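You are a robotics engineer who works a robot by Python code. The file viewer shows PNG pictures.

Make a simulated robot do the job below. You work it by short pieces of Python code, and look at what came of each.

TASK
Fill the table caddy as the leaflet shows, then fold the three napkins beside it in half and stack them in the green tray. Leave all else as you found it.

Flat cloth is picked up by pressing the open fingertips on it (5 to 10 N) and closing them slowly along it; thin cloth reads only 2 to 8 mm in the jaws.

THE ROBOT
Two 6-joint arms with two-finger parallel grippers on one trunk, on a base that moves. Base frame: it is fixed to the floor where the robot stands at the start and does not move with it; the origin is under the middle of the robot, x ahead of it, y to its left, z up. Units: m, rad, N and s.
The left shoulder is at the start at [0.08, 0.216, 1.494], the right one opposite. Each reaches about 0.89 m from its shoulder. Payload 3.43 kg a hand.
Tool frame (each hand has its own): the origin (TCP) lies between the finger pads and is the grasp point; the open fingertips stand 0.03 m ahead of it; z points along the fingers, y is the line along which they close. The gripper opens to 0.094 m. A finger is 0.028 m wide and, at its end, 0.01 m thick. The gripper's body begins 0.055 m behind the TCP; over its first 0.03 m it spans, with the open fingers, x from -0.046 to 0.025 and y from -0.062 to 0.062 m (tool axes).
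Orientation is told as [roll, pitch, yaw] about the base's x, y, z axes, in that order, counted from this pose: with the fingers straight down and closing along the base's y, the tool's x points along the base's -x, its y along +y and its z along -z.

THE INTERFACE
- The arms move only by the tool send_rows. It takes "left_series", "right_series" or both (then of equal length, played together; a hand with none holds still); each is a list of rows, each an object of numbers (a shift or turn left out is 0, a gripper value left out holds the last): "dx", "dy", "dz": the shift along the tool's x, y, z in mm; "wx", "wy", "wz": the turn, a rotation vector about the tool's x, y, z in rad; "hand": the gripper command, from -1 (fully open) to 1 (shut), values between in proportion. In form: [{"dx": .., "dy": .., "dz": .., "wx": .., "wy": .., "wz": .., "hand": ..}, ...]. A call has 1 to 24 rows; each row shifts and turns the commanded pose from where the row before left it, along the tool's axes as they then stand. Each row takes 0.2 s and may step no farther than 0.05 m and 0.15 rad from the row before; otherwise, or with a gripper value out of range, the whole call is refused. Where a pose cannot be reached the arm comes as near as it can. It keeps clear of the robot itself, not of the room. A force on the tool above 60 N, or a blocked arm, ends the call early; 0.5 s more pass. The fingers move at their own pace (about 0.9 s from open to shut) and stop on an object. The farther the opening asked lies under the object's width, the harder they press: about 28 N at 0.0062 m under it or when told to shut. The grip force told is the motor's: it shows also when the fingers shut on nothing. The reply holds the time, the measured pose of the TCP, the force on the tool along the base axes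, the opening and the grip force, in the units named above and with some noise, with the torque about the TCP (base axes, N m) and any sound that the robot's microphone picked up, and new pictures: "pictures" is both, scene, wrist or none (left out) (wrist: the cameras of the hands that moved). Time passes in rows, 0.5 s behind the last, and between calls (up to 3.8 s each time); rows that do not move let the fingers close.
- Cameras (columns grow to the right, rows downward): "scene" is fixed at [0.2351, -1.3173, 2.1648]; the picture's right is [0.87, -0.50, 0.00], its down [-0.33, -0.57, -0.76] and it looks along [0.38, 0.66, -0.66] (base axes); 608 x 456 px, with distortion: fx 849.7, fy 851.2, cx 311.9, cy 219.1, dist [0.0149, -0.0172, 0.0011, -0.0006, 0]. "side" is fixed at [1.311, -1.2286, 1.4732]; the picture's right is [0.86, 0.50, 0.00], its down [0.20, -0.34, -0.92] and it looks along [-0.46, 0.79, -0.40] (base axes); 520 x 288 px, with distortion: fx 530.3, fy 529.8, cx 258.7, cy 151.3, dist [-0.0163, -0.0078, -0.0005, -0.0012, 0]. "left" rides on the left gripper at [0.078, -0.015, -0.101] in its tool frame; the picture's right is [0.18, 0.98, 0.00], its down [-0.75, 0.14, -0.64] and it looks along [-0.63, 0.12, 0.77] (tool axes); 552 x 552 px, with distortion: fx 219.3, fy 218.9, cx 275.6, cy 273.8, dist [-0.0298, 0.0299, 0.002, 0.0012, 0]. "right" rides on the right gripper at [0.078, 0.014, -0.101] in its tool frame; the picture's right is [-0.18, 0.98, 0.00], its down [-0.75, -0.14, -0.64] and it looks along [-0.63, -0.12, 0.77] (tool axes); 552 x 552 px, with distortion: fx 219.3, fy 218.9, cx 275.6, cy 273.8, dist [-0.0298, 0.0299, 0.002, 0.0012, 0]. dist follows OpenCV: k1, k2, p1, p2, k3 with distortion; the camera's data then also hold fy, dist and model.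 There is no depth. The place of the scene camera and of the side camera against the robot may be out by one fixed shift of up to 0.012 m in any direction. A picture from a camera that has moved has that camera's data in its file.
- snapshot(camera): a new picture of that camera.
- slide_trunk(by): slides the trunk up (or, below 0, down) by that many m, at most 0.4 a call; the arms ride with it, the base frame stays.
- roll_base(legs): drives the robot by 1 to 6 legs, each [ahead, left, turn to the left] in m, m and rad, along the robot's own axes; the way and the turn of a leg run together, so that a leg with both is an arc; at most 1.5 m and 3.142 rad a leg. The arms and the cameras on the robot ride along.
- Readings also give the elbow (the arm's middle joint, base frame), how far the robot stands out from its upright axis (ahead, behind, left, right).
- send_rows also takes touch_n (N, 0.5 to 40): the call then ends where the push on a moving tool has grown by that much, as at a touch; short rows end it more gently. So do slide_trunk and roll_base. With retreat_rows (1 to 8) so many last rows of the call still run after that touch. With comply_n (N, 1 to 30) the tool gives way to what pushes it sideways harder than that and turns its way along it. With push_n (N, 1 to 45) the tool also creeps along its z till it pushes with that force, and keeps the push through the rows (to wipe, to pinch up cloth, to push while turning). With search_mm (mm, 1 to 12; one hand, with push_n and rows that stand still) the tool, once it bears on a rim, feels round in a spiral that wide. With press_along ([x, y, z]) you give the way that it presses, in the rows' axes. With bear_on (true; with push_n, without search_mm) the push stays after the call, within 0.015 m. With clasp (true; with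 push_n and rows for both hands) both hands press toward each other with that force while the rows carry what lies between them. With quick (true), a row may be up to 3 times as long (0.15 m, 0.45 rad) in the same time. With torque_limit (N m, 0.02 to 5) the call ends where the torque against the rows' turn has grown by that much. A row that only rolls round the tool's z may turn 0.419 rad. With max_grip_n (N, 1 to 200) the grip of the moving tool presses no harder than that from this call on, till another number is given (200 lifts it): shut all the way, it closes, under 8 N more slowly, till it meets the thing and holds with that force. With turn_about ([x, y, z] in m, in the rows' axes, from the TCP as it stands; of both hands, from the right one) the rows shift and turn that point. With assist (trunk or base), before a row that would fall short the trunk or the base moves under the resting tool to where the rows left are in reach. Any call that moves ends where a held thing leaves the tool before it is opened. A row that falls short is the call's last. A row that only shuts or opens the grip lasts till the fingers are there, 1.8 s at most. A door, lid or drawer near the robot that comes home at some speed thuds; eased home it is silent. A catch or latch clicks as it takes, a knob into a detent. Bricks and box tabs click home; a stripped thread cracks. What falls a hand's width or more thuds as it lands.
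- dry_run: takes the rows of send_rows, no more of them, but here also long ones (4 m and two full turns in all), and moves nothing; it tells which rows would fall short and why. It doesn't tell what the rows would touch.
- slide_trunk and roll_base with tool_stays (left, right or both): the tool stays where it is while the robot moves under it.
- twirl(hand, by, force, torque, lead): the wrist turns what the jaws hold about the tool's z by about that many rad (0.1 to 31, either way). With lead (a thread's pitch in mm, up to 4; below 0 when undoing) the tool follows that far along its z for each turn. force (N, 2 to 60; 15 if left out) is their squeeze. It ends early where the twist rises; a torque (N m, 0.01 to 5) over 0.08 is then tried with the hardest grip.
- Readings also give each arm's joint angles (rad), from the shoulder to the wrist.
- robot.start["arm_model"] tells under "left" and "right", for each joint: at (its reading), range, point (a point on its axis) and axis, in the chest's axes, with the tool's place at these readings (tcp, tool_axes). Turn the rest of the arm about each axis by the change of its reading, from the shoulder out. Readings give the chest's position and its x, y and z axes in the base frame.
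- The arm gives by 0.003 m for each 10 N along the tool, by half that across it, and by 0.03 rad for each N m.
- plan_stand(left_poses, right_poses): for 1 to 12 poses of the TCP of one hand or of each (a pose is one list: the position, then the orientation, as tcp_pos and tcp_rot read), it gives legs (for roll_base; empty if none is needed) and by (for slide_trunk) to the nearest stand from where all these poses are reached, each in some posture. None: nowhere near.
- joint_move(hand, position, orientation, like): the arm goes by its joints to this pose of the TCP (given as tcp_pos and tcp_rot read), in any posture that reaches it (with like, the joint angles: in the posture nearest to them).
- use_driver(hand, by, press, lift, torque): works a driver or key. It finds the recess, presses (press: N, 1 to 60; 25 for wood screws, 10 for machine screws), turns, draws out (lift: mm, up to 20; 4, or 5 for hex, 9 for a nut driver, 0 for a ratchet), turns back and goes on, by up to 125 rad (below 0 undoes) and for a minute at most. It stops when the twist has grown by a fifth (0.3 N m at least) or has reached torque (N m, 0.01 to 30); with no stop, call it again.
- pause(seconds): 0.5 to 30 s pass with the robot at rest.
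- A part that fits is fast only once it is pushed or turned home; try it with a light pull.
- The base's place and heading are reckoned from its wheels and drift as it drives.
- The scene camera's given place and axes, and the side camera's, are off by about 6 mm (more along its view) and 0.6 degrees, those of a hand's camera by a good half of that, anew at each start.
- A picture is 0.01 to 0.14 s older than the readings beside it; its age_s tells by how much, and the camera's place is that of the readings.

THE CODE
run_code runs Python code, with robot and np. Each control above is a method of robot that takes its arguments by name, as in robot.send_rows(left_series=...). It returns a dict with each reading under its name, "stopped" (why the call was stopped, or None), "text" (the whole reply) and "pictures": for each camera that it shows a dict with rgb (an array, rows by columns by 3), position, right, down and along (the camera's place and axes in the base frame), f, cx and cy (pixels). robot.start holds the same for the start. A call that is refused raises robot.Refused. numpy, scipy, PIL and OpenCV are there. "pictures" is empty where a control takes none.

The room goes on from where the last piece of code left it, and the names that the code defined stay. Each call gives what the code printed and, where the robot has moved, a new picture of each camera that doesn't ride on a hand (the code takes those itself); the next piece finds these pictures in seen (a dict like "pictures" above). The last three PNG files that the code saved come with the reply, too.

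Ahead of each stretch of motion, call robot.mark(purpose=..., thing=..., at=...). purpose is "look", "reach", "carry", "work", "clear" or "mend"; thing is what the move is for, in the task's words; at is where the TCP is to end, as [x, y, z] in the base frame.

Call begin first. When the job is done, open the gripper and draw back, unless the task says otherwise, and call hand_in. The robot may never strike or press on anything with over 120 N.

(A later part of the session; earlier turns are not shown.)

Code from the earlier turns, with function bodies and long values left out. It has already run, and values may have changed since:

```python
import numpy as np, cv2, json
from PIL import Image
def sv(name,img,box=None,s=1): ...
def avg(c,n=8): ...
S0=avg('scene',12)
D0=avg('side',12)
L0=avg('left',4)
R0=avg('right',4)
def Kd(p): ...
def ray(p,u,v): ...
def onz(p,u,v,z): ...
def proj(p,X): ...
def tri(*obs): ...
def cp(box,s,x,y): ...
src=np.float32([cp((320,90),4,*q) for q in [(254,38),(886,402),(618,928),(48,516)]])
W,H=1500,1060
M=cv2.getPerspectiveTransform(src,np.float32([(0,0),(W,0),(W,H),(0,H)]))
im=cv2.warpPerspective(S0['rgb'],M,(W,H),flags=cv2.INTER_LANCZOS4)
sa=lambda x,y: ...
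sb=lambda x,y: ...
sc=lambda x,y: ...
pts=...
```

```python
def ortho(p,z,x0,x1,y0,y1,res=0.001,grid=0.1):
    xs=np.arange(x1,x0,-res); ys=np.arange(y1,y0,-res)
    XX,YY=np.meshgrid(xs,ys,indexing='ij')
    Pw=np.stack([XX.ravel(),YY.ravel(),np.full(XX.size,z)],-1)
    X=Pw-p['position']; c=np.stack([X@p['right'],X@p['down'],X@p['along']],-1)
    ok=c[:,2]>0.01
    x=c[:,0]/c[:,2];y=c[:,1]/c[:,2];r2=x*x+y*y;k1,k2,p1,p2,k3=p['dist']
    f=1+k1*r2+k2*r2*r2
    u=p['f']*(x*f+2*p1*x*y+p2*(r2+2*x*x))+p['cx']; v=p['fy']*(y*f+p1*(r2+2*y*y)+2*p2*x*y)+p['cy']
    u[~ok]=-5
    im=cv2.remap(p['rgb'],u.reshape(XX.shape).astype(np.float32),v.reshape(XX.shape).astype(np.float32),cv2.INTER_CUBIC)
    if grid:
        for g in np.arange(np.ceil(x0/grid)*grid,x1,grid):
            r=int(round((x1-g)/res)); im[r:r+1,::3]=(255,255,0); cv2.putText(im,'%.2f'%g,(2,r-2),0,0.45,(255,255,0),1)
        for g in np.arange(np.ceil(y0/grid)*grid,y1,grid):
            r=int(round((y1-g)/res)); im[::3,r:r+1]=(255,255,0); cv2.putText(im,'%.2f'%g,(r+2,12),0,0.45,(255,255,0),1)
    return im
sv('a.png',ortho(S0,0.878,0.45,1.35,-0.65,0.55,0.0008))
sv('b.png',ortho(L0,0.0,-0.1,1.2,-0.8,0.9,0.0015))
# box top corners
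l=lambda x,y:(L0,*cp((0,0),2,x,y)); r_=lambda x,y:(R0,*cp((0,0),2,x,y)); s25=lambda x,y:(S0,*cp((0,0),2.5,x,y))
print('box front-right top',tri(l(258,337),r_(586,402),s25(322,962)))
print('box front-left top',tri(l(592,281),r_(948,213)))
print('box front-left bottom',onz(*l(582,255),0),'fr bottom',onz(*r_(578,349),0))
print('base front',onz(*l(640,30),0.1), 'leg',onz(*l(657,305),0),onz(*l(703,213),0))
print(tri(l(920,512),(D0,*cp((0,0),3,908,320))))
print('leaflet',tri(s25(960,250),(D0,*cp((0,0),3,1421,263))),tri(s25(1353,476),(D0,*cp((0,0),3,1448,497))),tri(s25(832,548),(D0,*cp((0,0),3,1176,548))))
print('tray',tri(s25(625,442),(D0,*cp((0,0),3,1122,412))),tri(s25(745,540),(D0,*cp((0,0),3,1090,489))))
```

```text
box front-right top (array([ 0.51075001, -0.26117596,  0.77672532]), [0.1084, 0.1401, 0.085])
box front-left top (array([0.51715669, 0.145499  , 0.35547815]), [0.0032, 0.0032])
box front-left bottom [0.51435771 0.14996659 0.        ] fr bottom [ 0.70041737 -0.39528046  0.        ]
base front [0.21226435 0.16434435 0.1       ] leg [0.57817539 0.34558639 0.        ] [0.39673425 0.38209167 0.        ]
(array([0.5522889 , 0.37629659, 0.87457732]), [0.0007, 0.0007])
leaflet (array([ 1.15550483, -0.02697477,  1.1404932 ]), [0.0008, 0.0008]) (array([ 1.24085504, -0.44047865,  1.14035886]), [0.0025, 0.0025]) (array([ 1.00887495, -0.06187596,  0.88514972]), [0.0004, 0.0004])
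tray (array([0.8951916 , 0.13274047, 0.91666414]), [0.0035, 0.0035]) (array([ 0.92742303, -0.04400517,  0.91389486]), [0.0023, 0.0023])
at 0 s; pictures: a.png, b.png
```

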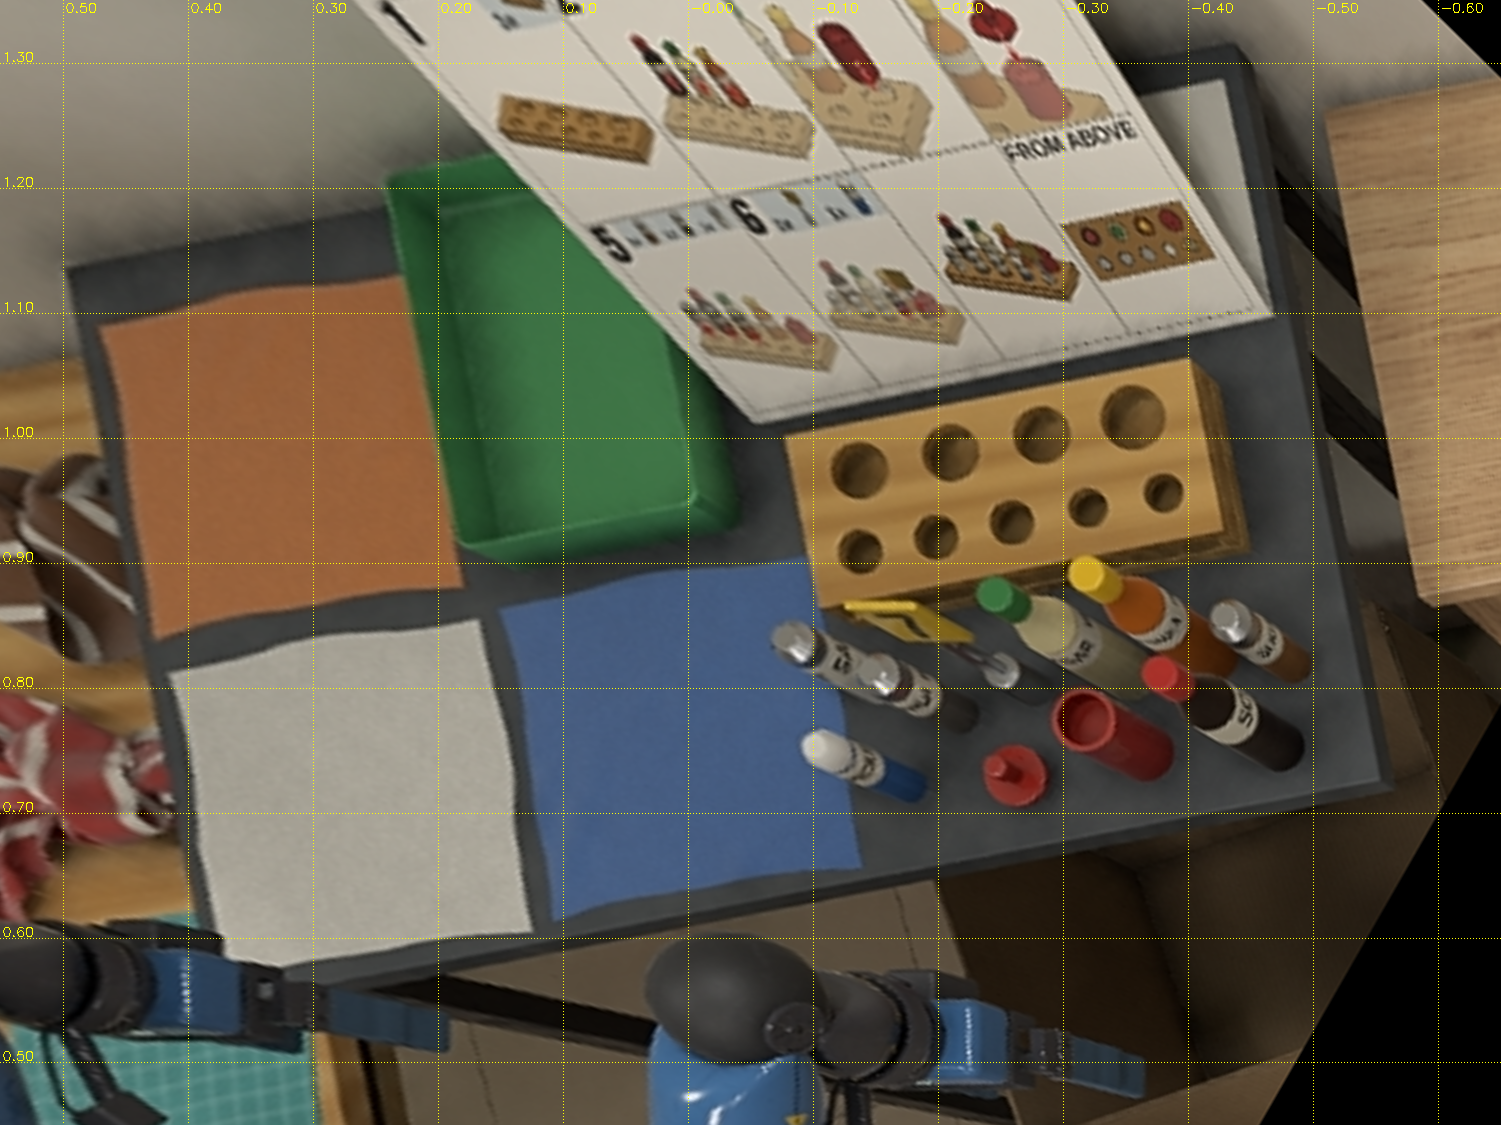

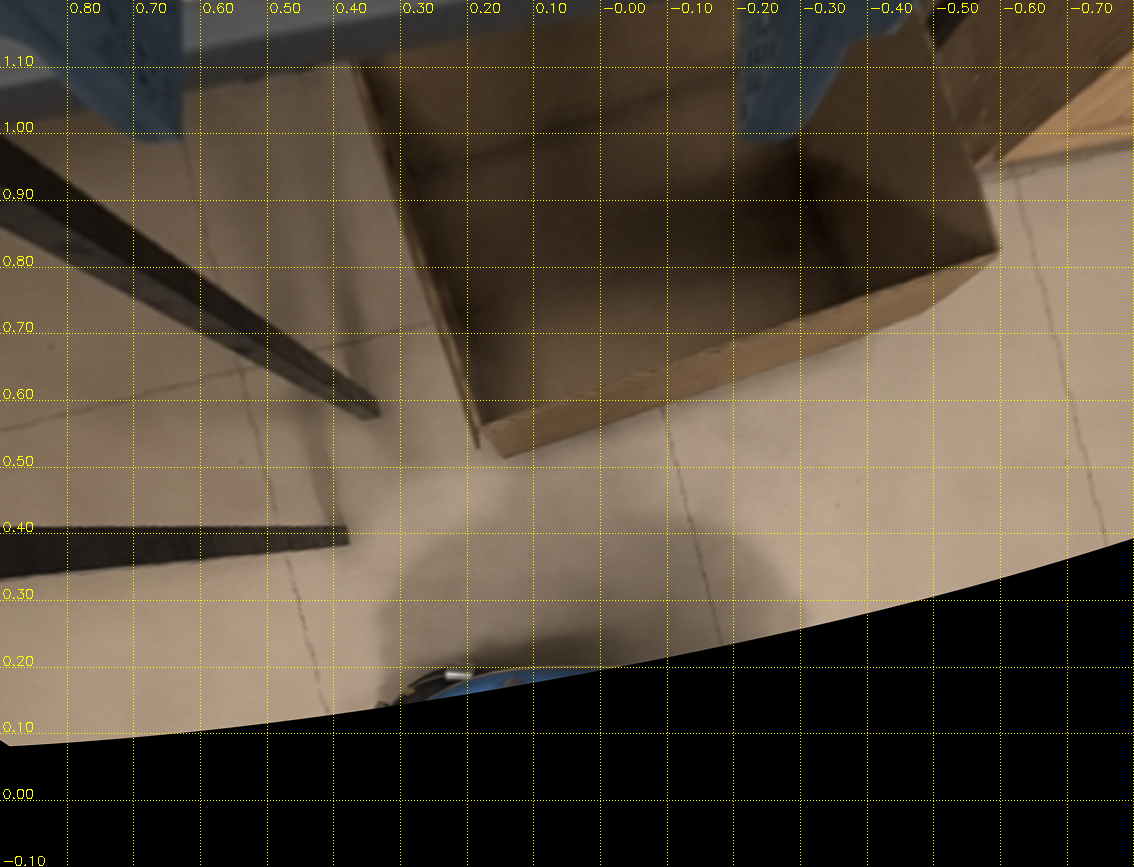

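```python
print('box FR top L+R',tri(l(258,337),r_(586,402)))
print('scene on z .355',onz(*s25(322,962),0.355))
print('L on z .355',onz(*l(258,337),0.355),'R',onz(*r_(586,402),0.355), 'R fr bottom',onz(*r_(578,349),0),'R fl bottom',onz(*r_(825,207),0), onz(*r_(870,200),0.355))
a=np.array(Image.fromarray(L0['rgb']).crop((230,0,400,50)).resize((1360,400),Image.LANCZOS))
b=np.array(Image.fromarray(R0['rgb']).crop((260,0,430,50)).resize((1360,400),Image.LANCZOS))
sv('a.png',np.vstack([a,b]))
sv('b.png',D0['rgb'],(40,190,230,288),7)
sv('c.png',np.hstack([ortho(D0,z,-0.5,0.5,-0.5,0.5,0.0015) for z in (0.15,0.22)]))
```

```text
box FR top L+R (array([ 0.70110903, -0.39674486,  0.34331235]), [0.0001, 0.0001])
scene on z .355 [0.51789165 0.15398617 0.355     ]
L on z .355 [ 0.69681457 -0.39007992  0.355     ] R [ 0.69657083 -0.39685004  0.355     ] R fr bottom [ 0.70041737 -0.39528046  0.        ] R fl bottom [0.51990416 0.14654959 0.        ] [0.4813152  0.03595249 0.355     ]
at 0 s; pictures: a.png, b.png, c.png
```

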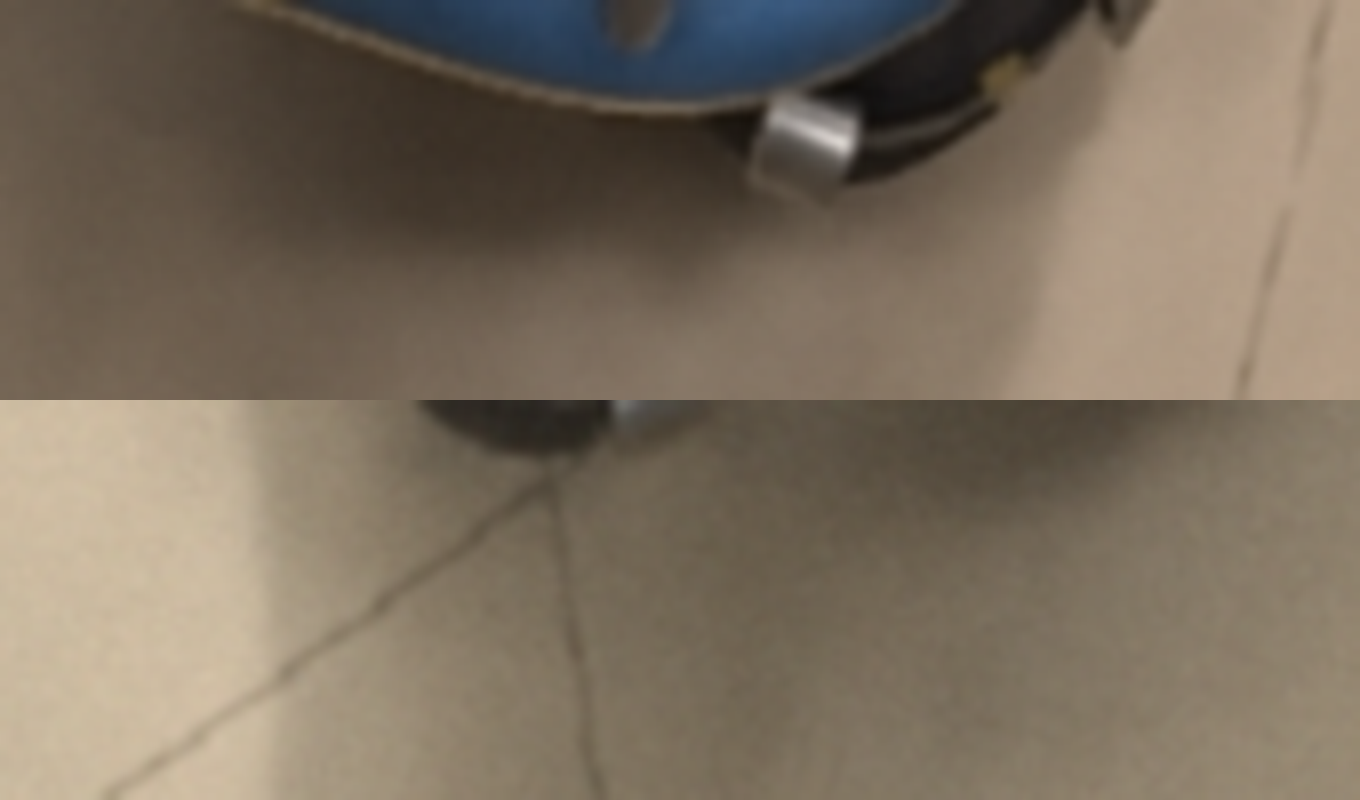

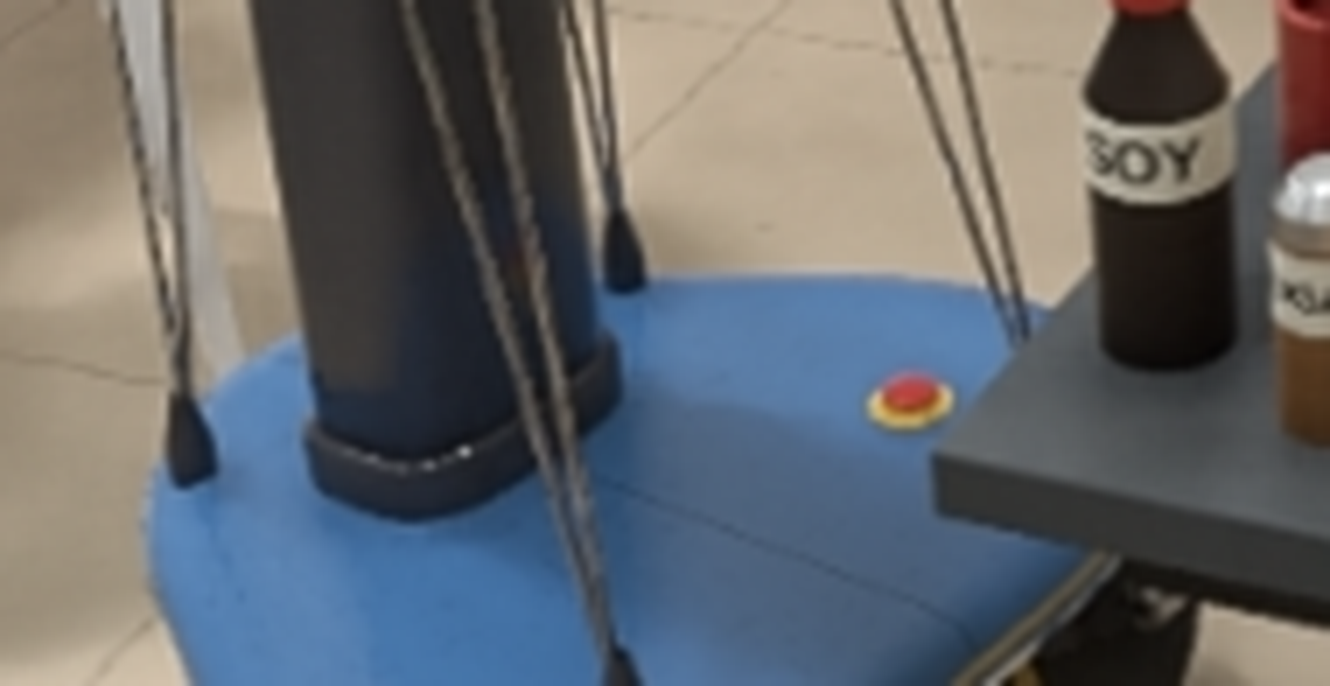

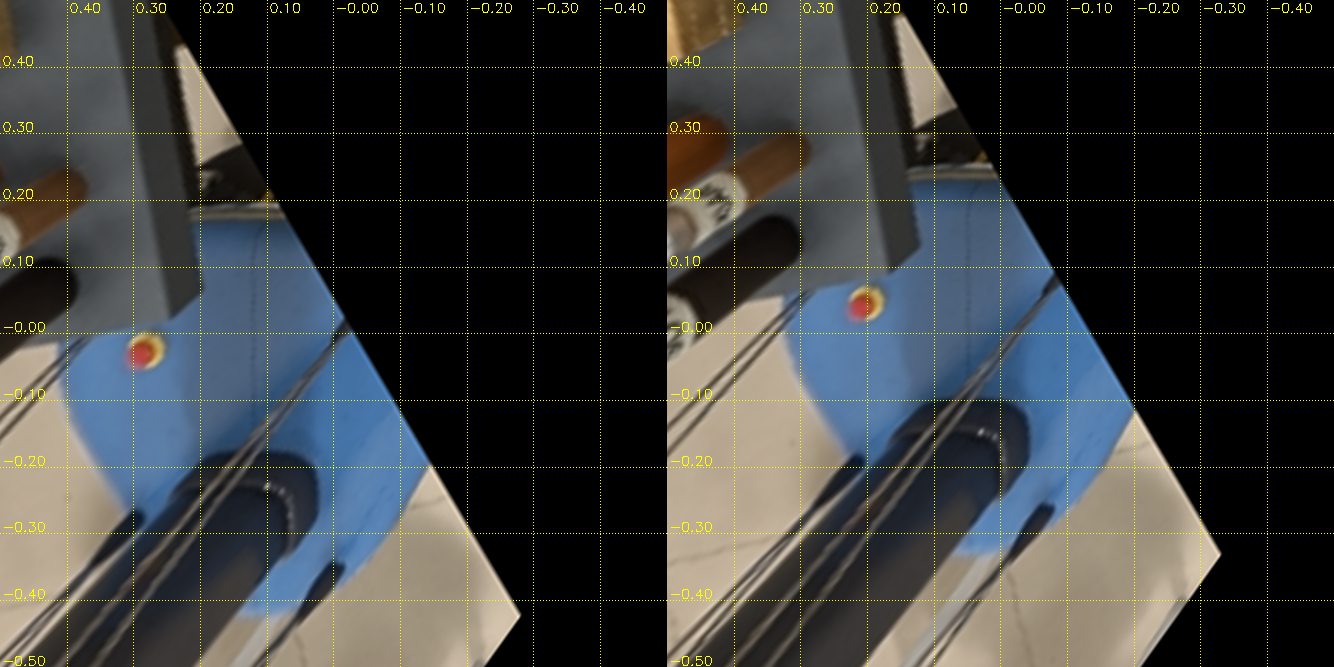

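```python
from scipy.spatial.transform import Rotation as Rot
from scipy.optimize import least_squares
AM=robot.start['arm_model']
R0d=np.diag([-1.,1,-1])
def rpy2R(r): return Rot.from_euler('xyz',r).as_matrix()@R0d
def R2rpy(R): return Rot.from_matrix(R@R0d).as_euler('xyz')
def rod(a,t):
    K=np.array([[0,-a[2],a[1]],[a[2],0,-a[0]],[-a[1],a[0],0]]); return np.eye(3)+np.sin(t)*K+(1-np.cos(t))*K@K
def fk(h,q):
    m=AM[h]; R=np.eye(3); t=np.zeros(3); pts=[]
    for i in range(7):
        p=np.array(m['point'][i]); pts.append(R@p+t)
        if i==2: continue
        a=np.array(m['axis'][i]); a=a/np.linalg.norm(a); Ri=rod(a,q[i]-m['at'][i])
        t=t+R@(p-Ri@p); R=R@Ri
    return R@np.array(m['tcp'])+t, R@np.array(m['tool_axes']).T, np.array(pts)
def ik(h,p,R,stand,q0=None):
    x,y,hd,z=stand; Rz=rod([0,0,1],hd); pc=Rz.T@(np.array(p)-[x,y,z]); Rc=Rz.T@R
    m=AM[h]; idx=[0,1,3,4,5,6]; lo=np.array(m['range'])[idx,0]; hi=np.array(m['range'])[idx,1]
    if q0 is None: q0=np.array(m['at']); q0[5]=-1.5
    def f(v):
        q=np.zeros(7);q[idx]=v; P_,R_,_=fk(h,q)
        return np.r_[P_-pc,0.2*Rot.from_matrix(R_@Rc.T).as_rotvec()]
    s=least_squares(f,np.clip(np.array(q0)[idx],lo+1e-4,hi-1e-4),bounds=(lo,hi),max_nfev=60)
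    q=np.zeros(7);q[idx]=s.x
    pts=fk(h,q)[2]@Rz.T+[x,y,z]
    return q,np.linalg.norm(s.fun),pts
q=np.array(AM['right']['at'])
for q4 in (0.035,0.2,0.4,0.6,0.8,1.0):
    q[3]=q4; pts=fk('right',q)[2]; print(q4,np.linalg.norm(pts[5]-pts[1]))
TH=0.19
def down(yaw): return rpy2R([0,0,yaw])
tests={'soy':(0.751,-0.477,1.02,TH),'soyH':(0.751,-0.477,1.17,TH),'b1':(0.954,-0.17,1.025,TH),'b3':(0.98,-0.313,1.025,TH),'pot':(0.746,-0.369,0.945,TH),'b4':(0.994,-0.385,0.95,TH-1.57),'lid':(0.72,-0.27,0.92,TH),'lidH':(0.72,-0.27,1.05,TH),'picks':(0.72,-0.18,0.96,TH),'picksH':(0.72,-0.18,1.07,TH),'f5':(0.935,-0.408,1.01,TH),'f4':(0.924,-0.348,0.965,TH)}
for st in [(0.26,0,0.33,1.40),(0.26,0,0.33,1.47),(0.25,-0.05,0.25,1.44),(0.22,-0.1,0.19,1.42)]:
    print(st)
    for k,t in tests.items():
        q,e,pts=ik('right',t[:3],down(t[3]),st); print('  ',k,round(e,4),q.round(2),pts[3].round(2))
```

```text
0.035 0.6811465224182687
0.2 0.6839573429566969
0.4 0.6811539120030423
0.6 0.6715740259511979
0.8 0.6553146893581513
1.0 0.6325407192987186
(0.26, 0, 0.33, 1.4)
   soy 0.0313 [ 1.04  0.33  0.    1.81 -0.   -2.01 -0.9 ] [ 0.52 -0.28  1.07]
   soyH 0.1095 [ 1.04  0.37  0.    2.09 -0.   -2.01 -0.9 ] [ 0.53 -0.29  1.08]
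   b1 0.0 [ 0.32  0.64  0.    1.37 -0.   -2.   -0.18] [ 0.65 -0.17  1.13]
   b3 0.0 [ 0.56  0.76  0.    1.13 -0.   -1.89 -0.42] [ 0.68 -0.24  1.16]
   pot 0.0016 [ 0.84  0.14  0.    1.88 -0.   -2.01 -0.7 ] [ 0.48 -0.22  1.05]
   b4 0.0 [ 0.67  0.91  0.    0.62 -0.   -1.52  1.04] [ 0.7  -0.28  1.21]
   lid 0.0 [ 0.61 -0.05  0.    2.01 -0.   -1.97 -0.47] [ 0.43 -0.18  1.04]
   lidH 0.0636 [ 0.61 -0.08  0.    2.36 -0.   -2.01 -0.47] [ 0.41 -0.18  1.04]
   picks 0.0155 [ 0.34 -0.09  0.    2.16 -0.   -2.01 -0.2 ] [ 0.41 -0.18  1.04]
   picksH 0.0742 [ 0.34 -0.12  0.    2.44 -0.   -2.01 -0.2 ] [ 0.4  -0.18  1.04]
   f5 0.0 [ 0.74  0.71  0.    1.18 -0.   -1.89 -0.6 ] [ 0.65 -0.28  1.15]
   f4 0.0 [ 0.65  0.58  0.    1.27 -0.   -1.85 -0.51] [ 0.62 -0.25  1.12]
(0.26, 0, 0.33, 1.47)
   soy 0.0 [ 1.04  0.32  0.    1.64 -0.   -1.96 -0.9 ] [ 0.52 -0.28  1.14]
   soyH 0.0742 [ 1.04  0.34  0.    1.98 -0.   -2.01 -0.9 ] [ 0.52 -0.28  1.14]
   b1 0.0 [ 0.32  0.59  0.    1.23 -0.   -1.81 -0.18] [ 0.64 -0.17  1.19]
   b3 0.0 [ 0.56  0.74  0.    0.96 -0.   -1.7  -0.42] [ 0.67 -0.24  1.23]
   pot 0.0 [ 0.84  0.1   0.    1.7  -0.   -1.8  -0.7 ] [ 0.47 -0.21  1.11]
   b4 0.0113 [ 0.67  1.    0.    0.22 -0.   -1.18  1.04] [ 0.71 -0.29  1.3 ]
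   lid 0.0 [ 0.61 -0.08  0.    1.82 -0.   -1.75 -0.47] [ 0.41 -0.18  1.11]
   lidH 0.0261 [ 0.61 -0.06  0.    2.18 -0.   -2.01 -0.47] [ 0.42 -0.18  1.11]
   picks 0.0 [ 0.34 -0.1   0.    1.97 -0.   -1.87 -0.2 ] [ 0.41 -0.18  1.11]
   picksH 0.037 [ 0.34 -0.11  0.    2.27 -0.   -2.01 -0.2 ] [ 0.4  -0.18  1.11]
   f5 0.0 [ 0.74  0.68  0.    1.01 -0.   -1.69 -0.6 ] [ 0.64 -0.28  1.21]
   f4 0.0 [ 0.65  0.57  0.    1.07 -0.   -1.64 -0.51] [ 0.62 -0.25  1.18]
(0.25, -0.05, 0.25, 1.44)
   soy 0.0127 [ 0.82  0.28  0.    1.78 -0.   -2.01 -0.76] [ 0.49 -0.31  1.1 ]
   soyH 0.0933 [ 0.82  0.29  0.    2.11 -0.   -2.01 -0.76] [ 0.5  -0.31  1.1 ]
   b1 0.0 [ 0.13  0.7   0.    1.13 -0.   -1.82 -0.07] [ 0.64 -0.21  1.19]
   b3 0.0 [ 0.37  0.8   0.    0.94 -0.   -1.74 -0.31] [ 0.66 -0.27  1.21]
   pot 0.0 [ 0.59  0.11  0.    1.79 -0.   -1.9  -0.53] [ 0.45 -0.26  1.08]
   b4 0.0059 [ 0.48  1.04  0.    0.22 -0.   -1.24  1.15] [ 0.7  -0.32  1.29]
   lid 0.0 [ 0.34 -0.03  0.    1.87 -0.   -1.84 -0.28] [ 0.41 -0.24  1.08]
   lidH 0.0419 [ 0.34 -0.03  0.    2.22 -0.   -2.01 -0.28] [ 0.41 -0.24  1.08]
   picks 0.0 [ 0.08 -0.    0.    1.96 -0.   -1.96 -0.02] [ 0.42 -0.23  1.08]
   picksH 0.0525 [ 0.08 -0.03  0.    2.25 -0.   -2.01 -0.02] [ 0.41 -0.23  1.08]
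   f5 0.0 [ 0.55  0.7   0.    1.08 -0.   -1.78 -0.49] [ 0.63 -0.32  1.19]
   f4 0.0 [ 0.45  0.6   0.    1.12 -0.   -1.71 -0.39] [ 0.61 -0.29  1.16]
(0.22, -0.1, 0.19, 1.42)
   soy 0.0218 [ 0.6   0.3   0.    1.79 -0.   -2.01 -0.6 ] [ 0.47 -0.35  1.09]
   soyH 0.1013 [ 0.6   0.33  0.    2.1  -0.   -2.01 -0.6 ] [ 0.48 -0.36  1.09]
   b1 0.0 [-0.01  0.91  0.    0.79 -0.   -1.7   0.01] [ 0.64 -0.23  1.23]
   b3 0.0 [ 0.22  0.98  0.    0.64 -0.   -1.62 -0.22] [ 0.66 -0.3   1.25]
   pot 0.0 [ 0.37  0.19  0.    1.75 -0.   -1.94 -0.37] [ 0.44 -0.31  1.07]
   b4 0.0206 [ 0.32  1.08  0.    0.22 -0.   -1.23  1.25] [ 0.67 -0.34  1.28]
   lid 0.0 [ 0.12  0.09  0.    1.8  -0.   -1.88 -0.12] [ 0.41 -0.29  1.06]
   lidH 0.0498 [ 0.12  0.09  0.    2.13 -0.   -2.01 -0.12] [ 0.41 -0.29  1.06]
   picks 0.0 [-0.11  0.16  0.    1.84  0.   -1.99  0.11] [ 0.43 -0.27  1.07]
   picksH 0.0586 [-0.11  0.14  0.    2.11  0.   -2.01  0.11] [ 0.42 -0.27  1.07]
   f5 0.0 [ 0.37  0.81  0.    0.94 -0.   -1.75 -0.37] [ 0.62 -0.35  1.2 ]
   f4 0.0 [ 0.28  0.72  0.    0.95 -0.   -1.68 -0.28] [ 0.61 -0.32  1.17]
at 0 s; pictures: none, as the robot has not moved
```

```python
from scipy.spatial.transform import Slerp
ST={'r':robot.start}
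def upd(r):
    ST['r']=r
    return r
def pose(h,r=None):
    r=r or ST['r']; return np.array(r[h+'_tcp_pos'],float), rpy2R(r[h+'_tcp_rot'])
def ori(yaw,pitch=0.,roll=0.):
    # pitch>0: fingers point ahead (along yaw), hand leans back; roll>0: fingers point left
    return rod([0,0,1],yaw)@rod([0,1,0],-pitch)@rod([1,0,0],roll)@R0d
def g2h(w): return float(np.clip(1-w/0.047,-1,1))
def rows_from(seq,p0,R0_,hands=None):
    out=[];p,R=p0,R0_
    for i,(q,Q) in enumerate(seq):
        d=R.T@(q-p)*1000; w=Rot.from_matrix(R.T@Q).as_rotvec()
        row=dict(dx=float(d[0]),dy=float(d[1]),dz=float(d[2]),wx=float(w[0]),wy=float(w[1]),wz=float(w[2]))
        if hands is not None and hands[i] is not None: row['hand']=float(hands[i])
        out.append(row);p,R=q,Q
    return out
def dense(wps,rad=0.03,n=40):
    # wps: list of (p,R); rounded corners; returns dense P, Rotation list
    Ps=[np.array(w[0],float) for w in wps]; sl=Slerp(np.arange(len(wps)),Rot.from_matrix([w[1] for w in wps]))
    L=[max(np.linalg.norm(Ps[i+1]-Ps[i]),1e-6) for i in range(len(Ps)-1)]
    cut=[0]+[min(rad,0.49*L[i-1],0.49*L[i]) for i in range(1,len(Ps)-1)]+[0]
    P=[];T=[]
    for i in range(len(L)):
        a=cut[i]/L[i];b=1-cut[i+1]/L[i]
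        for s in np.linspace(a,b,n): P.append(Ps[i]+(Ps[i+1]-Ps[i])*s);T.append(i+s)
        if i<len(L)-1:
            A=P[-1];c=cut[i+1]/L[i+1];C=Ps[i+1]+(Ps[i+2]-Ps[i+1])*c;t0=T[-1];t1=i+1+c
            for s in np.linspace(0,1,n)[1:-1]: P.append((1-s)**2*A+2*s*(1-s)*Ps[i+1]+s*s*C);T.append(t0+(t1-t0)*s)
    return np.array(P),np.clip(np.array(T),0,len(L)),sl
def ease(n,k=2):
    w=np.ones(n)
    for i in range(min(k,n//2)): w[i]=w[-1-i]=(i+1)/(k+1)
    return np.cumsum(w)/w.sum()
def plan(p0,R0_,wps,v=0.035,w=0.12,rad=0.03,nmin=2):
    P,T,sl=dense([(p0,R0_)]+list(wps),rad); Rs=sl(T)
    ds=np.maximum(np.linalg.norm(np.diff(P,axis=0),axis=1)/v,(Rs[:-1].inv()*Rs[1:]).magnitude()/w)+1e-9
    S=np.r_[0,np.cumsum(ds)]
    n=nmin
    while np.max(np.diff(np.r_[0,ease(n)]))*S[-1]>1.0: n+=1
    s=ease(n)*S[-1]
    pp=np.stack([np.interp(s,S,P[:,i]) for i in range(3)],-1); RR=sl(np.interp(s,S,T)).as_matrix()
    return list(zip(pp,RR))
def show(r,hs=('right',)):
    print('t',r.get('time_s'),'stopped',r.get('stopped'))
    for h in hs: print(h,r[h+'_tcp_pos'],r[h+'_tcp_rot'],'F',r[h+'_contact_force'],'w',r[h+'_gripper_width'],'g',r[h+'_grip_force'])
    import re
    keys=('_tcp_','_contact_force','_moment','_gripper_width','_grip_force','_joint angles','_elbow','trunk travel','robot x, y','stands out','chest ','time_s')
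    for ln in r['text'].split('\n'):
        if not any(k in ln for k in keys): print('  |',ln)
def mkrows(h,wps,grip=None,gat=0,v=0.035,w=0.12,rad=0.03,nmin=2):
    p0,R_=pose(h); seq=plan(p0,R_,wps,v,w,rad,nmin)
    hands=[None]*len(seq)
    if grip is not None: hands[min(gat,len(seq)-1)]=g2h(grip)
    return rows_from(seq,p0,R_,hands)
def go(h,wps,grip=None,gat=0,v=0.035,w=0.12,rad=0.03,nmin=2,extra=(),**kw):
    rows=mkrows(h,wps,grip,gat,v,w,rad,nmin)+list(extra)
    assert len(rows)<=24,len(rows)
    r=upd(robot.send_rows(**{h+'_series':rows},**kw)); show(r,(h,)); return r
STAND=(0.31,-0.10,0.32)
def torel(p,R,st=STAND,dz=0):
    b=ST['r']['robot x, y, heading']; Rz=rod([0,0,1],b[2])@rod([0,0,1],st[2]).T
    return Rz@(np.array(p,float)-[st[0],st[1],0])+[b[0],b[1],dz],Rz@R
PB=0.35
tests={'chiliH':((0.80,-0.424,1.10),ori(0,PB)),'chili':((0.812,-0.424,1.02),ori(0,PB)),'soyH':((0.74,-0.477,1.12),ori(0,PB)),'b1':((0.944,-0.17,1.025),ori(0,PB)),'b3':((0.97,-0.313,1.025),ori(0,PB)),'potH':((0.746,-0.369,1.03),ori(0.9)),'b4':((0.994,-0.385,0.955),ori(0.9)),'lid':((0.72,-0.27,0.92),ori(TH)),'lidH':((0.72,-0.27,1.04),ori(TH)),'picksH':((0.72,-0.18,1.04),ori(TH)),'f5':((0.935,-0.408,1.01),ori(TH+1.57)),'f1':((0.89,-0.17,0.965),ori(TH))}
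for k,(p,R) in tests.items():
    q,e,pts=ik('right',p,R,STAND+(1.494,)); print(k,round(e,4),q.round(2),pts[3].round(2))
p0,Rr=pose('right')
d=robot.dry_run(right_series=rows_from([torel(*t) for t in tests.values()],p0,Rr)); print(d['text'])
print(d.keys())
```

```text
chiliH 0.0 [ 0.8  -0.    0.    2.22  0.17 -1.9  -0.4 ] [ 0.48 -0.3   1.13]
chili 0.0 [ 0.78 -0.06  0.    2.01  0.15 -1.63 -0.43] [ 0.47 -0.29  1.13]
soyH 0.001 [ 1.06 -0.02  0.    2.31  0.26 -2.01 -0.6 ] [ 0.47 -0.3   1.13]
b1 0.0 [ 0.07  0.24  0.    1.66 -0.09 -1.56  0.24] [ 0.57 -0.25  1.15]
b3 0.0 [ 0.39  0.27  0.    1.61  0.03 -1.53 -0.07] [ 0.59 -0.29  1.16]
potH 0.0024 [ 0.62 -0.1   0.    2.12 -0.   -2.01 -1.2 ] [ 0.45 -0.28  1.13]
b4 0.0 [ 0.51  0.6   0.    0.91 -0.   -1.51 -1.09] [ 0.69 -0.32  1.22]
lid 0.0 [ 0.28 -0.25  0.    1.91 -0.   -1.66 -0.15] [ 0.4  -0.28  1.13]
lidH 0.0067 [ 0.28 -0.21  0.    2.25 -0.   -2.01 -0.15] [ 0.41 -0.28  1.13]
picksH 0.0075 [-0.04 -0.16  0.    2.2  -0.   -2.01  0.17] [ 0.43 -0.29  1.13]
f5 0.0 [ 0.58  0.42  0.    1.39 -0.   -1.8  -2.02] [ 0.63 -0.33  1.18]
f1 0.0 [ 0.07  0.27  0.    1.47 -0.   -1.74  0.06] [ 0.58 -0.25  1.15]
right hand would fall short: row 9, 10, 11 (row 9: joint 5 at its end (1 is at the shoulder); short by 0.01 m and 0.0 rad; another posture of the arm reaches the last pose; with assist the robot looks for a place from which the rows are in reach)
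dict_keys(['stopped', 'text', 'right hand would fall short', 'pictures'])
at 0 s; pictures: scene, side
```

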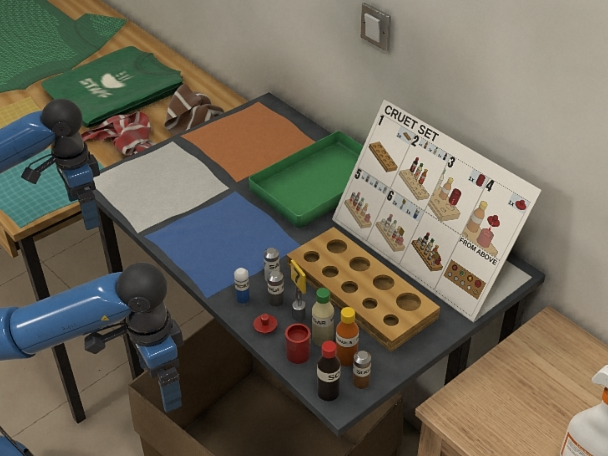

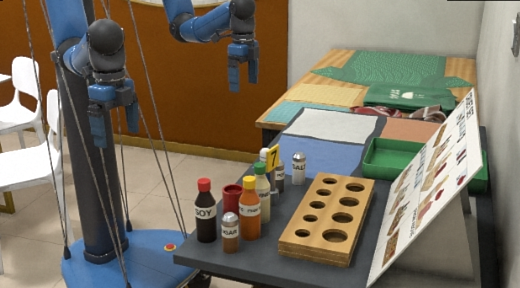

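```python
U=np.array([np.cos(TH),np.sin(TH),0]);V=np.array([-np.sin(TH),np.cos(TH),0]);Z=np.array([0,0,1.])
def pair(c,a,half,pR,pL,rR,rL,tip=0.025):
    # c: crease centre (at fingertips), a: direction of crease from left hand to right hand
    e=np.array([np.cos(a),np.sin(a),0])
    RR=ori(a+np.pi,-pR,-rR); RL=ori(a,pL,rL)
    return (np.array(c)-half*e-tip*RL[:,2],RL),(np.array(c)+half*e-tip*RR[:,2],RR)
def test(seq,tz,st=STAND):
    Ls=[torel(*s[0],st=st,dz=1.494-tz) for s in seq]; Rs=[torel(*s[1],st=st,dz=1.494-tz) for s in seq]
    d=robot.dry_run(left_series=rows_from(Ls,*pose('left')),right_series=rows_from(Rs,*pose('right')))
    print(tz,d['text'])
    for s in seq:
        a=ik('left',*s[0],st+(tz,));b=ik('right',*s[1],st+(tz,),q0=np.array([0,.3,0,1.5,0,-1.5,-2.]))
        print('   L',round(a[1],3),a[0].round(2),'R',round(b[1],3),b[0].round(2))
a0=TH-np.pi/2
for tz in (1.40,1.33):
  seq=[pair((0.71,0.265,0.93),a0,0.095,0.3,0.3,0,0),pair((0.71,0.265,0.883),a0,0.095,0.3,0.3,0,0),pair((0.75,0.24,1.07),a0+0.3,0.095,0.3,0.3,0.5,0.5),
     pair((0.95,0.1,1.07),a0+1.1,0.095,0.5,0.3,0.3,-0.2),
     pair((1.05,0.03,1.01),TH,0.095,0.7,0.3,0,-0.6),pair((1.031,0.129,0.905),TH,0.095,0.7,0.3,0,-0.5)]
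  test(seq,tz)
```

```text
1.4 left hand would fall short: row 1, 4 (row 1: joint 5 at its end (1 is at the shoulder); short by 0.047 m and 0.332 rad; another posture of the arm reaches the last pose; with assist the robot looks for a place from which the rows are in reach)
right hand would fall short: row 1, 6 (row 1: joint 5 at its end (1 is at the shoulder); short by 0.536 m and 1.431 rad; the last pose is in reach with the trunk moved by -0.15 m; with assist the robot looks for a place from which the rows are in reach)
   L 0.012 [ 0.37  0.32  0.    1.6   0.3  -2.01 -1.94] R 0.0 [-0.78  0.7   0.    1.   -0.19 -1.93 -0.71]
   L 0.0 [ 0.36  0.32  0.    1.48  0.28 -1.93 -1.98] R 0.0 [-0.78  0.71  0.    0.83 -0.19 -1.78 -0.67]
   L 0.0 [ 0.32  0.15  0.    2.28  0.36 -1.93 -1.43] R 0.0 [-0.79  0.51  0.    1.7  -0.54 -1.89 -1.28]
   L 0.006 [-0.2   0.55  0.    1.7   0.34 -2.01 -0.25] R 0.0 [-0.28  0.71  0.    1.33 -0.16 -1.49 -2.38]
   L 0.0 [-0.32  0.64  0.    1.24  0.54 -1.48  0.16] R 0.0 [-0.18  0.87  0.    0.78 -0.24 -0.99 -2.77]
   L 0.0 [-0.18  0.57  0.    1.06  0.5  -1.34 -0.07] R 0.044 [-0.32  1.    0.    0.22 -0.47 -0.54 -2.4 ]
1.33 left hand would fall short: row 1, 2, 3, 4, 5 (row 1: joint 5 at its end (1 is at the shoulder); short by 0.197 m and 1.344 rad; another posture of the arm reaches the last pose; with assist the robot looks for a place from which the rows are in reach)
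right hand would fall short: row 1, 2, 3, 4, 6 (row 1: joint 5 at its end (1 is at the shoulder); short by 0.542 m and 1.431 rad; the last pose is in reach with the trunk moved by -0.1 m; with assist the robot looks for a place from which the rows are in reach)
   L 0.051 [ 0.37  0.3   0.    1.79  0.35 -2.01 -1.88] R 0.028 [-0.79  0.75  0.    1.07 -0.22 -2.01 -0.74]
   L 0.025 [ 0.37  0.31  0.    1.66  0.32 -2.01 -1.92] R 0.0 [-0.78  0.7   0.    1.07 -0.2  -2.   -0.72]
   L 0.021 [ 0.33  0.24  0.    2.37  0.4  -2.01 -1.36] R 0.005 [-0.79  0.61  0.    1.76 -0.58 -2.01 -1.38]
   L 0.038 [-0.19  0.6   0.    1.79  0.39 -2.01 -0.19] R 0.0 [-0.28  0.8   0.    1.4  -0.16 -1.64 -2.4 ]
   L 0.0 [-0.32  0.7   0.    1.36  0.53 -1.63  0.25] R 0.0 [-0.18  0.9   0.    0.96 -0.22 -1.19 -2.82]
   L 0.0 [-0.18  0.58  0.    1.26  0.49 -1.53  0.03] R 0.018 [-0.32  1.1   0.    0.22 -0.44 -0.67 -2.45]
at 0 s; pictures: scene, side
```

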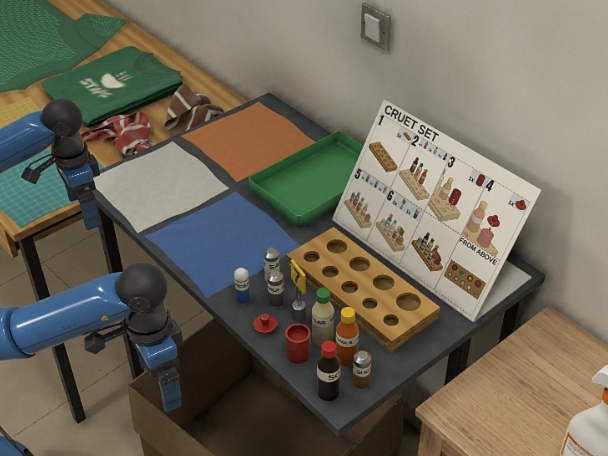

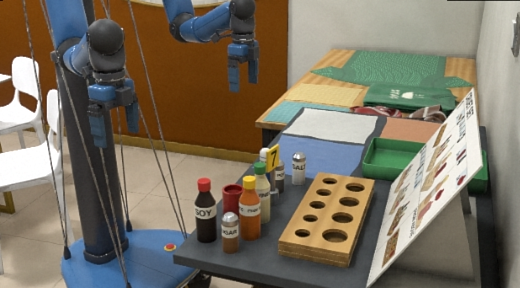

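```python
robot.mark(purpose='reach',thing='orange sauce bottle (yellow cap)',at=[0.79,-0.424,1.10])
r=go('right',[torel((0.79,-0.424,1.10),ori(0,PB))],grip=0.056,gat=1,w=0.1)
b=r['robot x, y, heading']; th=STAND[2]-b[2]
dd=rod([0,0,1],-b[2])[:2,:2]@(np.array(STAND[:2])-b[:2])
Vm=np.array([[np.sin(th),-(1-np.cos(th))],[1-np.cos(th),np.sin(th)]])/th
al=np.linalg.solve(Vm,dd); print(al,th)
if r['stopped'] is None and r['right_tcp_pos'][2]>1.09:
    r=upd(robot.roll_base(legs=[[float(al[0]),float(al[1]),float(th)]])); print(r['text'])
    R1=avg('right',10); L1=avg('left',6)
    sv('a.png',R1['rgb'],None,2); sv('b.png',L1['rgb'],None,2)
```

```text
t 1.9 stopped None
right [0.3527, -0.4625, 1.1003] [0.004, -0.351, -0.323] F [0.8, 1.7, -0.7] w 0.0561 g 0.0
  | right joints allow a turn about the tool's z of: [3.316, -2.443]
[ 0.29271655 -0.14504638] 0.321
time_s: 8.5
left_tcp_pos: [0.6999, 0.1102, 1.0483]
left_tcp_rot: [0.0, 0.004, 0.248]
left_contact_force: [0.5, 0.0, 1.0]
left_moment: [0.01, 0.0, 0.03]
left_gripper_width: 0.0941
left_grip_force: 0.1
left_joint angles: [-0.328, 0.269, 0.0, 1.733, 0.0, -2.004, 0.328]
left_elbow: [0.397, 0.134, 1.155]
right_tcp_pos: [0.6973, -0.4454, 1.1001]
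right_tcp_rot: [0.002, -0.349, -0.073]
right_contact_force: [1.0, 0.8, -2.6]
right_moment: [-0.22, 0.04, 0.01]
right_gripper_width: 0.0561
right_grip_force: 0.0
right_joint angles: [0.831, -0.021, 0.0, 2.239, 0.18, -1.906, -0.424]
right_elbow: [0.397, -0.289, 1.131]
trunk travel left (down, up): [-0.826, 0.014]
robot x, y, heading: [0.2402, -0.086, 0.248]
stands out: [0.54, 0.38, 0.38, 0.51]
chest position: [0.2418, -0.084, 1.4941]
chest axes: [[0.9692, 0.2464, -0.0002], [-0.2464, 0.9692, 0.0], [0.0002, 0.0, 1.0]]
stops so far: 1
stopped in leg 1: the robot was blocked (the scanner: something stands in the base's way); the commanded pose is now the measured one
at 9 s; pictures: scene, side, a.png, b.png
```

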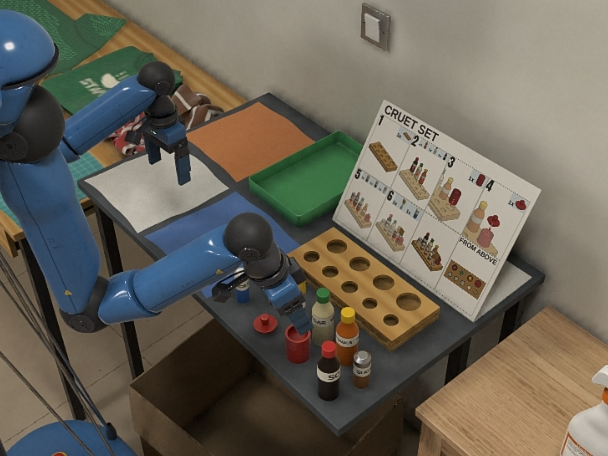

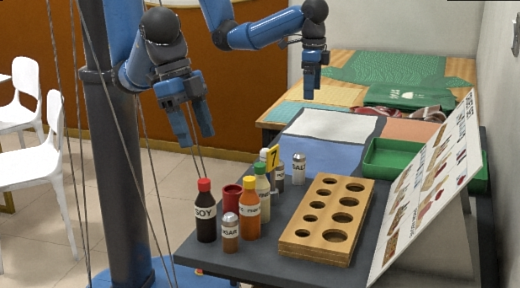

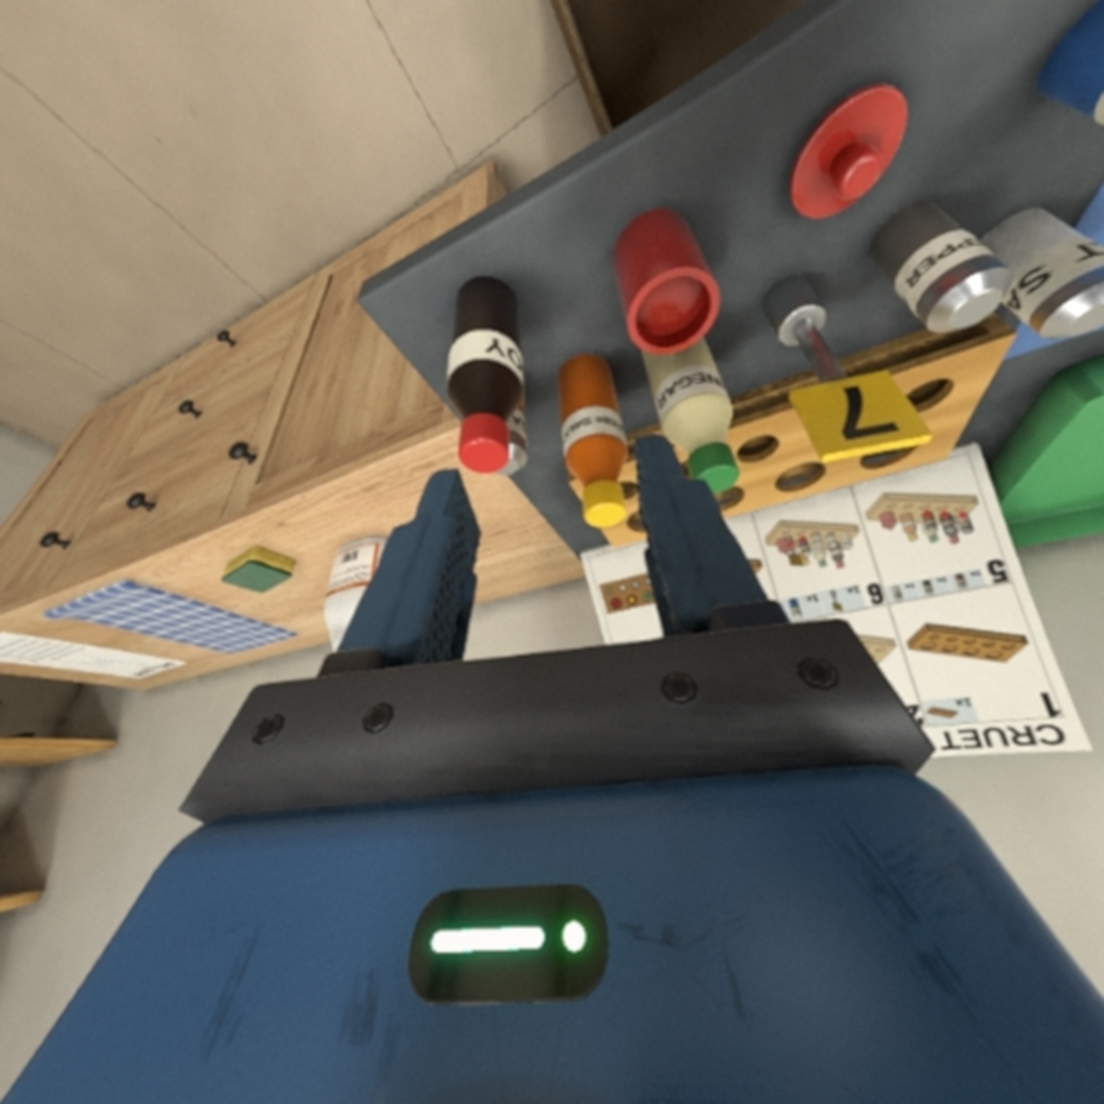

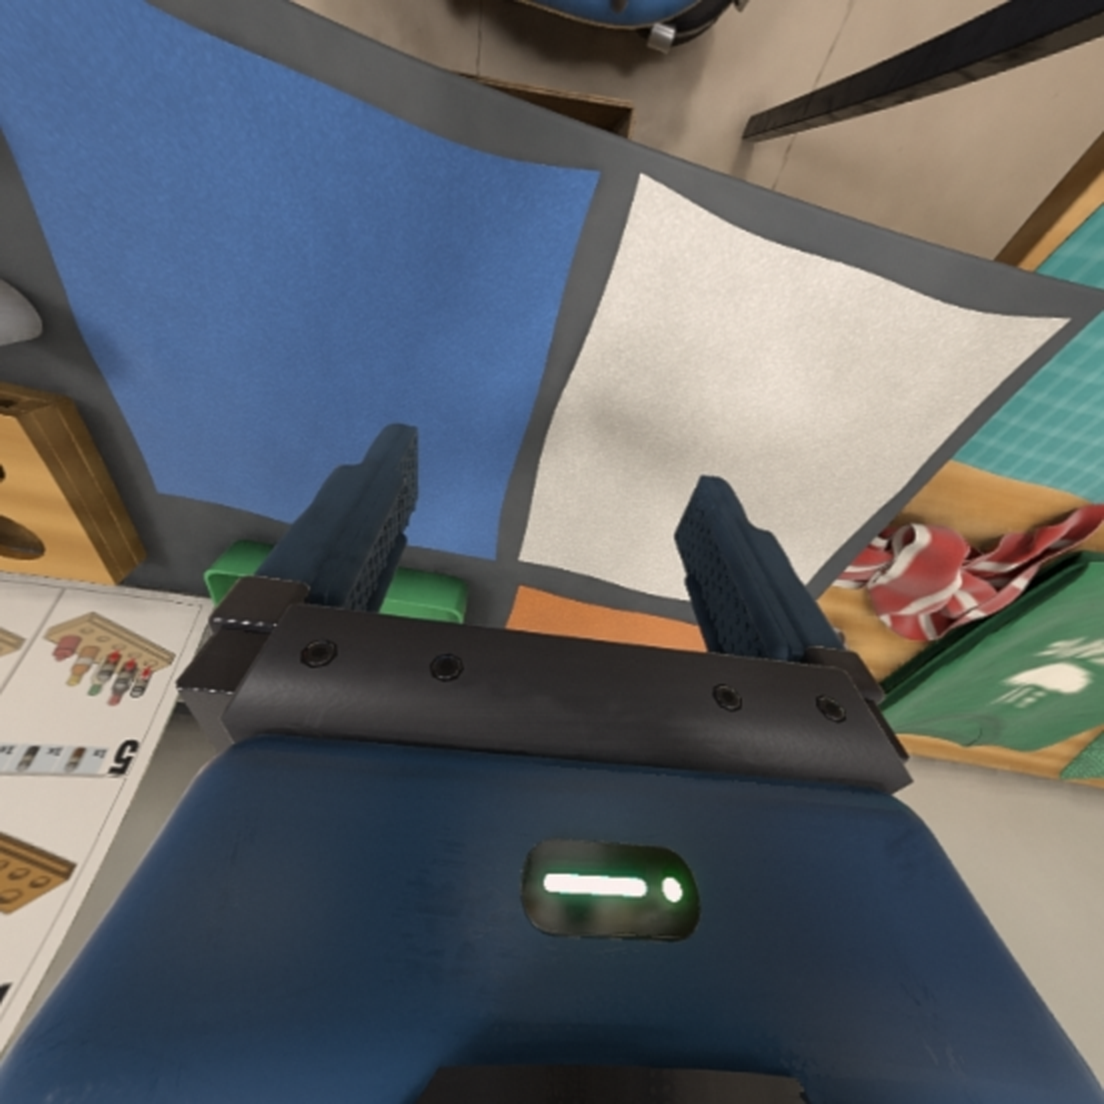

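```python
def snap(c,n=8):
    L=[robot.snapshot(camera=c) for i in range(n)]
    p=dict(L[-1]['pictures'][c]); p['rgb']=np.clip(np.mean([l['pictures'][c]['rgb'].astype(float) for l in L],0)+.5,0,255).astype(np.uint8)
    if c in('left','right'):
        for k in('position','right','down','along'): p[k]=np.mean([l['pictures'][c][k] for l in L],0)
    return p
print(robot.snapshot(camera='right')['text'])
def toolof(p,h):
    # told tool pose from told camera pose
    Cm,tm=MOUNT[h]; Rc=np.array([p['right'],p['down'],p['along']]).T
    Rt=Rot.from_matrix(Rc@Cm.T).as_matrix(); return p['position']-Rt@tm,Rt
MOUNT={}
for h,pa,pb in(('right',R0,R1),('left',L0,L1)):
    for p,rr in((pa,robot.start),(pb,ST['r'])):
        t,R=pose(h,rr); Rc=np.array([p['right'],p['down'],p['along']]).T
        print(h,(R.T@(p['position']-t)).round(4),(R.T@Rc).round(4).tolist())
def zoom(p,box,s,marks=(),lines=(),gamma=1.0,col=(0,255,0),grid=0):
    im=Image.fromarray(p['rgb']).crop(box); im=np.array(im.resize((int(im.width*s),int(im.height*s)),Image.BICUBIC))
    if gamma!=1: im=(255*(im/255.)**gamma).astype(np.uint8)
    f=lambda uv:((np.array(uv)-box[:2]+.5)*s-.5)
    for m in marks:
        c=f(proj(p,m)[0]); cv2.drawMarker(im,(int(round(c[0])),int(round(c[1]))),col,cv2.MARKER_CROSS,10,1)
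    for L in lines:
        c=f(proj(p,L)); cv2.polylines(im,[np.round(c*16).astype(np.int32)],False,col,1,cv2.LINE_AA,4)
    return im
def fingerlines(t,R,w):
    out=[]
    for sg in(1,-1):
        y=sg*w/2
        out.append([t+R@np.array(q) for q in[(0.014,y,-0.05),(0.014,y,0.03),(-0.014,y,0.03),(-0.014,y,-0.05)]])
        out.append([t+R@np.array(q) for q in[(0.014,y,0.03),(0.014,y+sg*0.01,0.03),(0.014,y+sg*0.01,0.01)]])
    return out
t,R=pose('right'); sv('a.png',zoom(R1,(150,190,410,350),6,lines=fingerlines(t,R,0.0561),gamma=0.6))
t,R=pose('right',robot.start); sv('b.png',zoom(R0,(150,190,450,350),5,lines=fingerlines(t,R,0.0941),gamma=0.6))
t,R=pose('left'); sv('c.png',zoom(L1,(110,190,430,350),5,lines=fingerlines(t,R,0.0941),gamma=0.6))
```

```text
taken
right [ 0.0783  0.0148 -0.1014] [[-0.1832, -0.7536, -0.6313], [0.9831, -0.1414, -0.1164], [-0.0016, -0.642, 0.7667]]
right [ 0.0783  0.0148 -0.1017] [[-0.1831, -0.7536, -0.6313], [0.9832, -0.1416, -0.1158], [-0.0022, -0.6418, 0.7668]]
left [ 0.0784 -0.0148 -0.1016] [[0.1865, -0.753, -0.6311], [0.9825, 0.1416, 0.1213], [-0.0019, -0.6427, 0.7662]]
left [ 0.0784 -0.0143 -0.1013] [[0.1853, -0.7526, -0.6319], [0.9826, 0.1411, 0.1203], [-0.0015, -0.6433, 0.7657]]
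at 9 s; pictures: a.png, b.png, c.png
```

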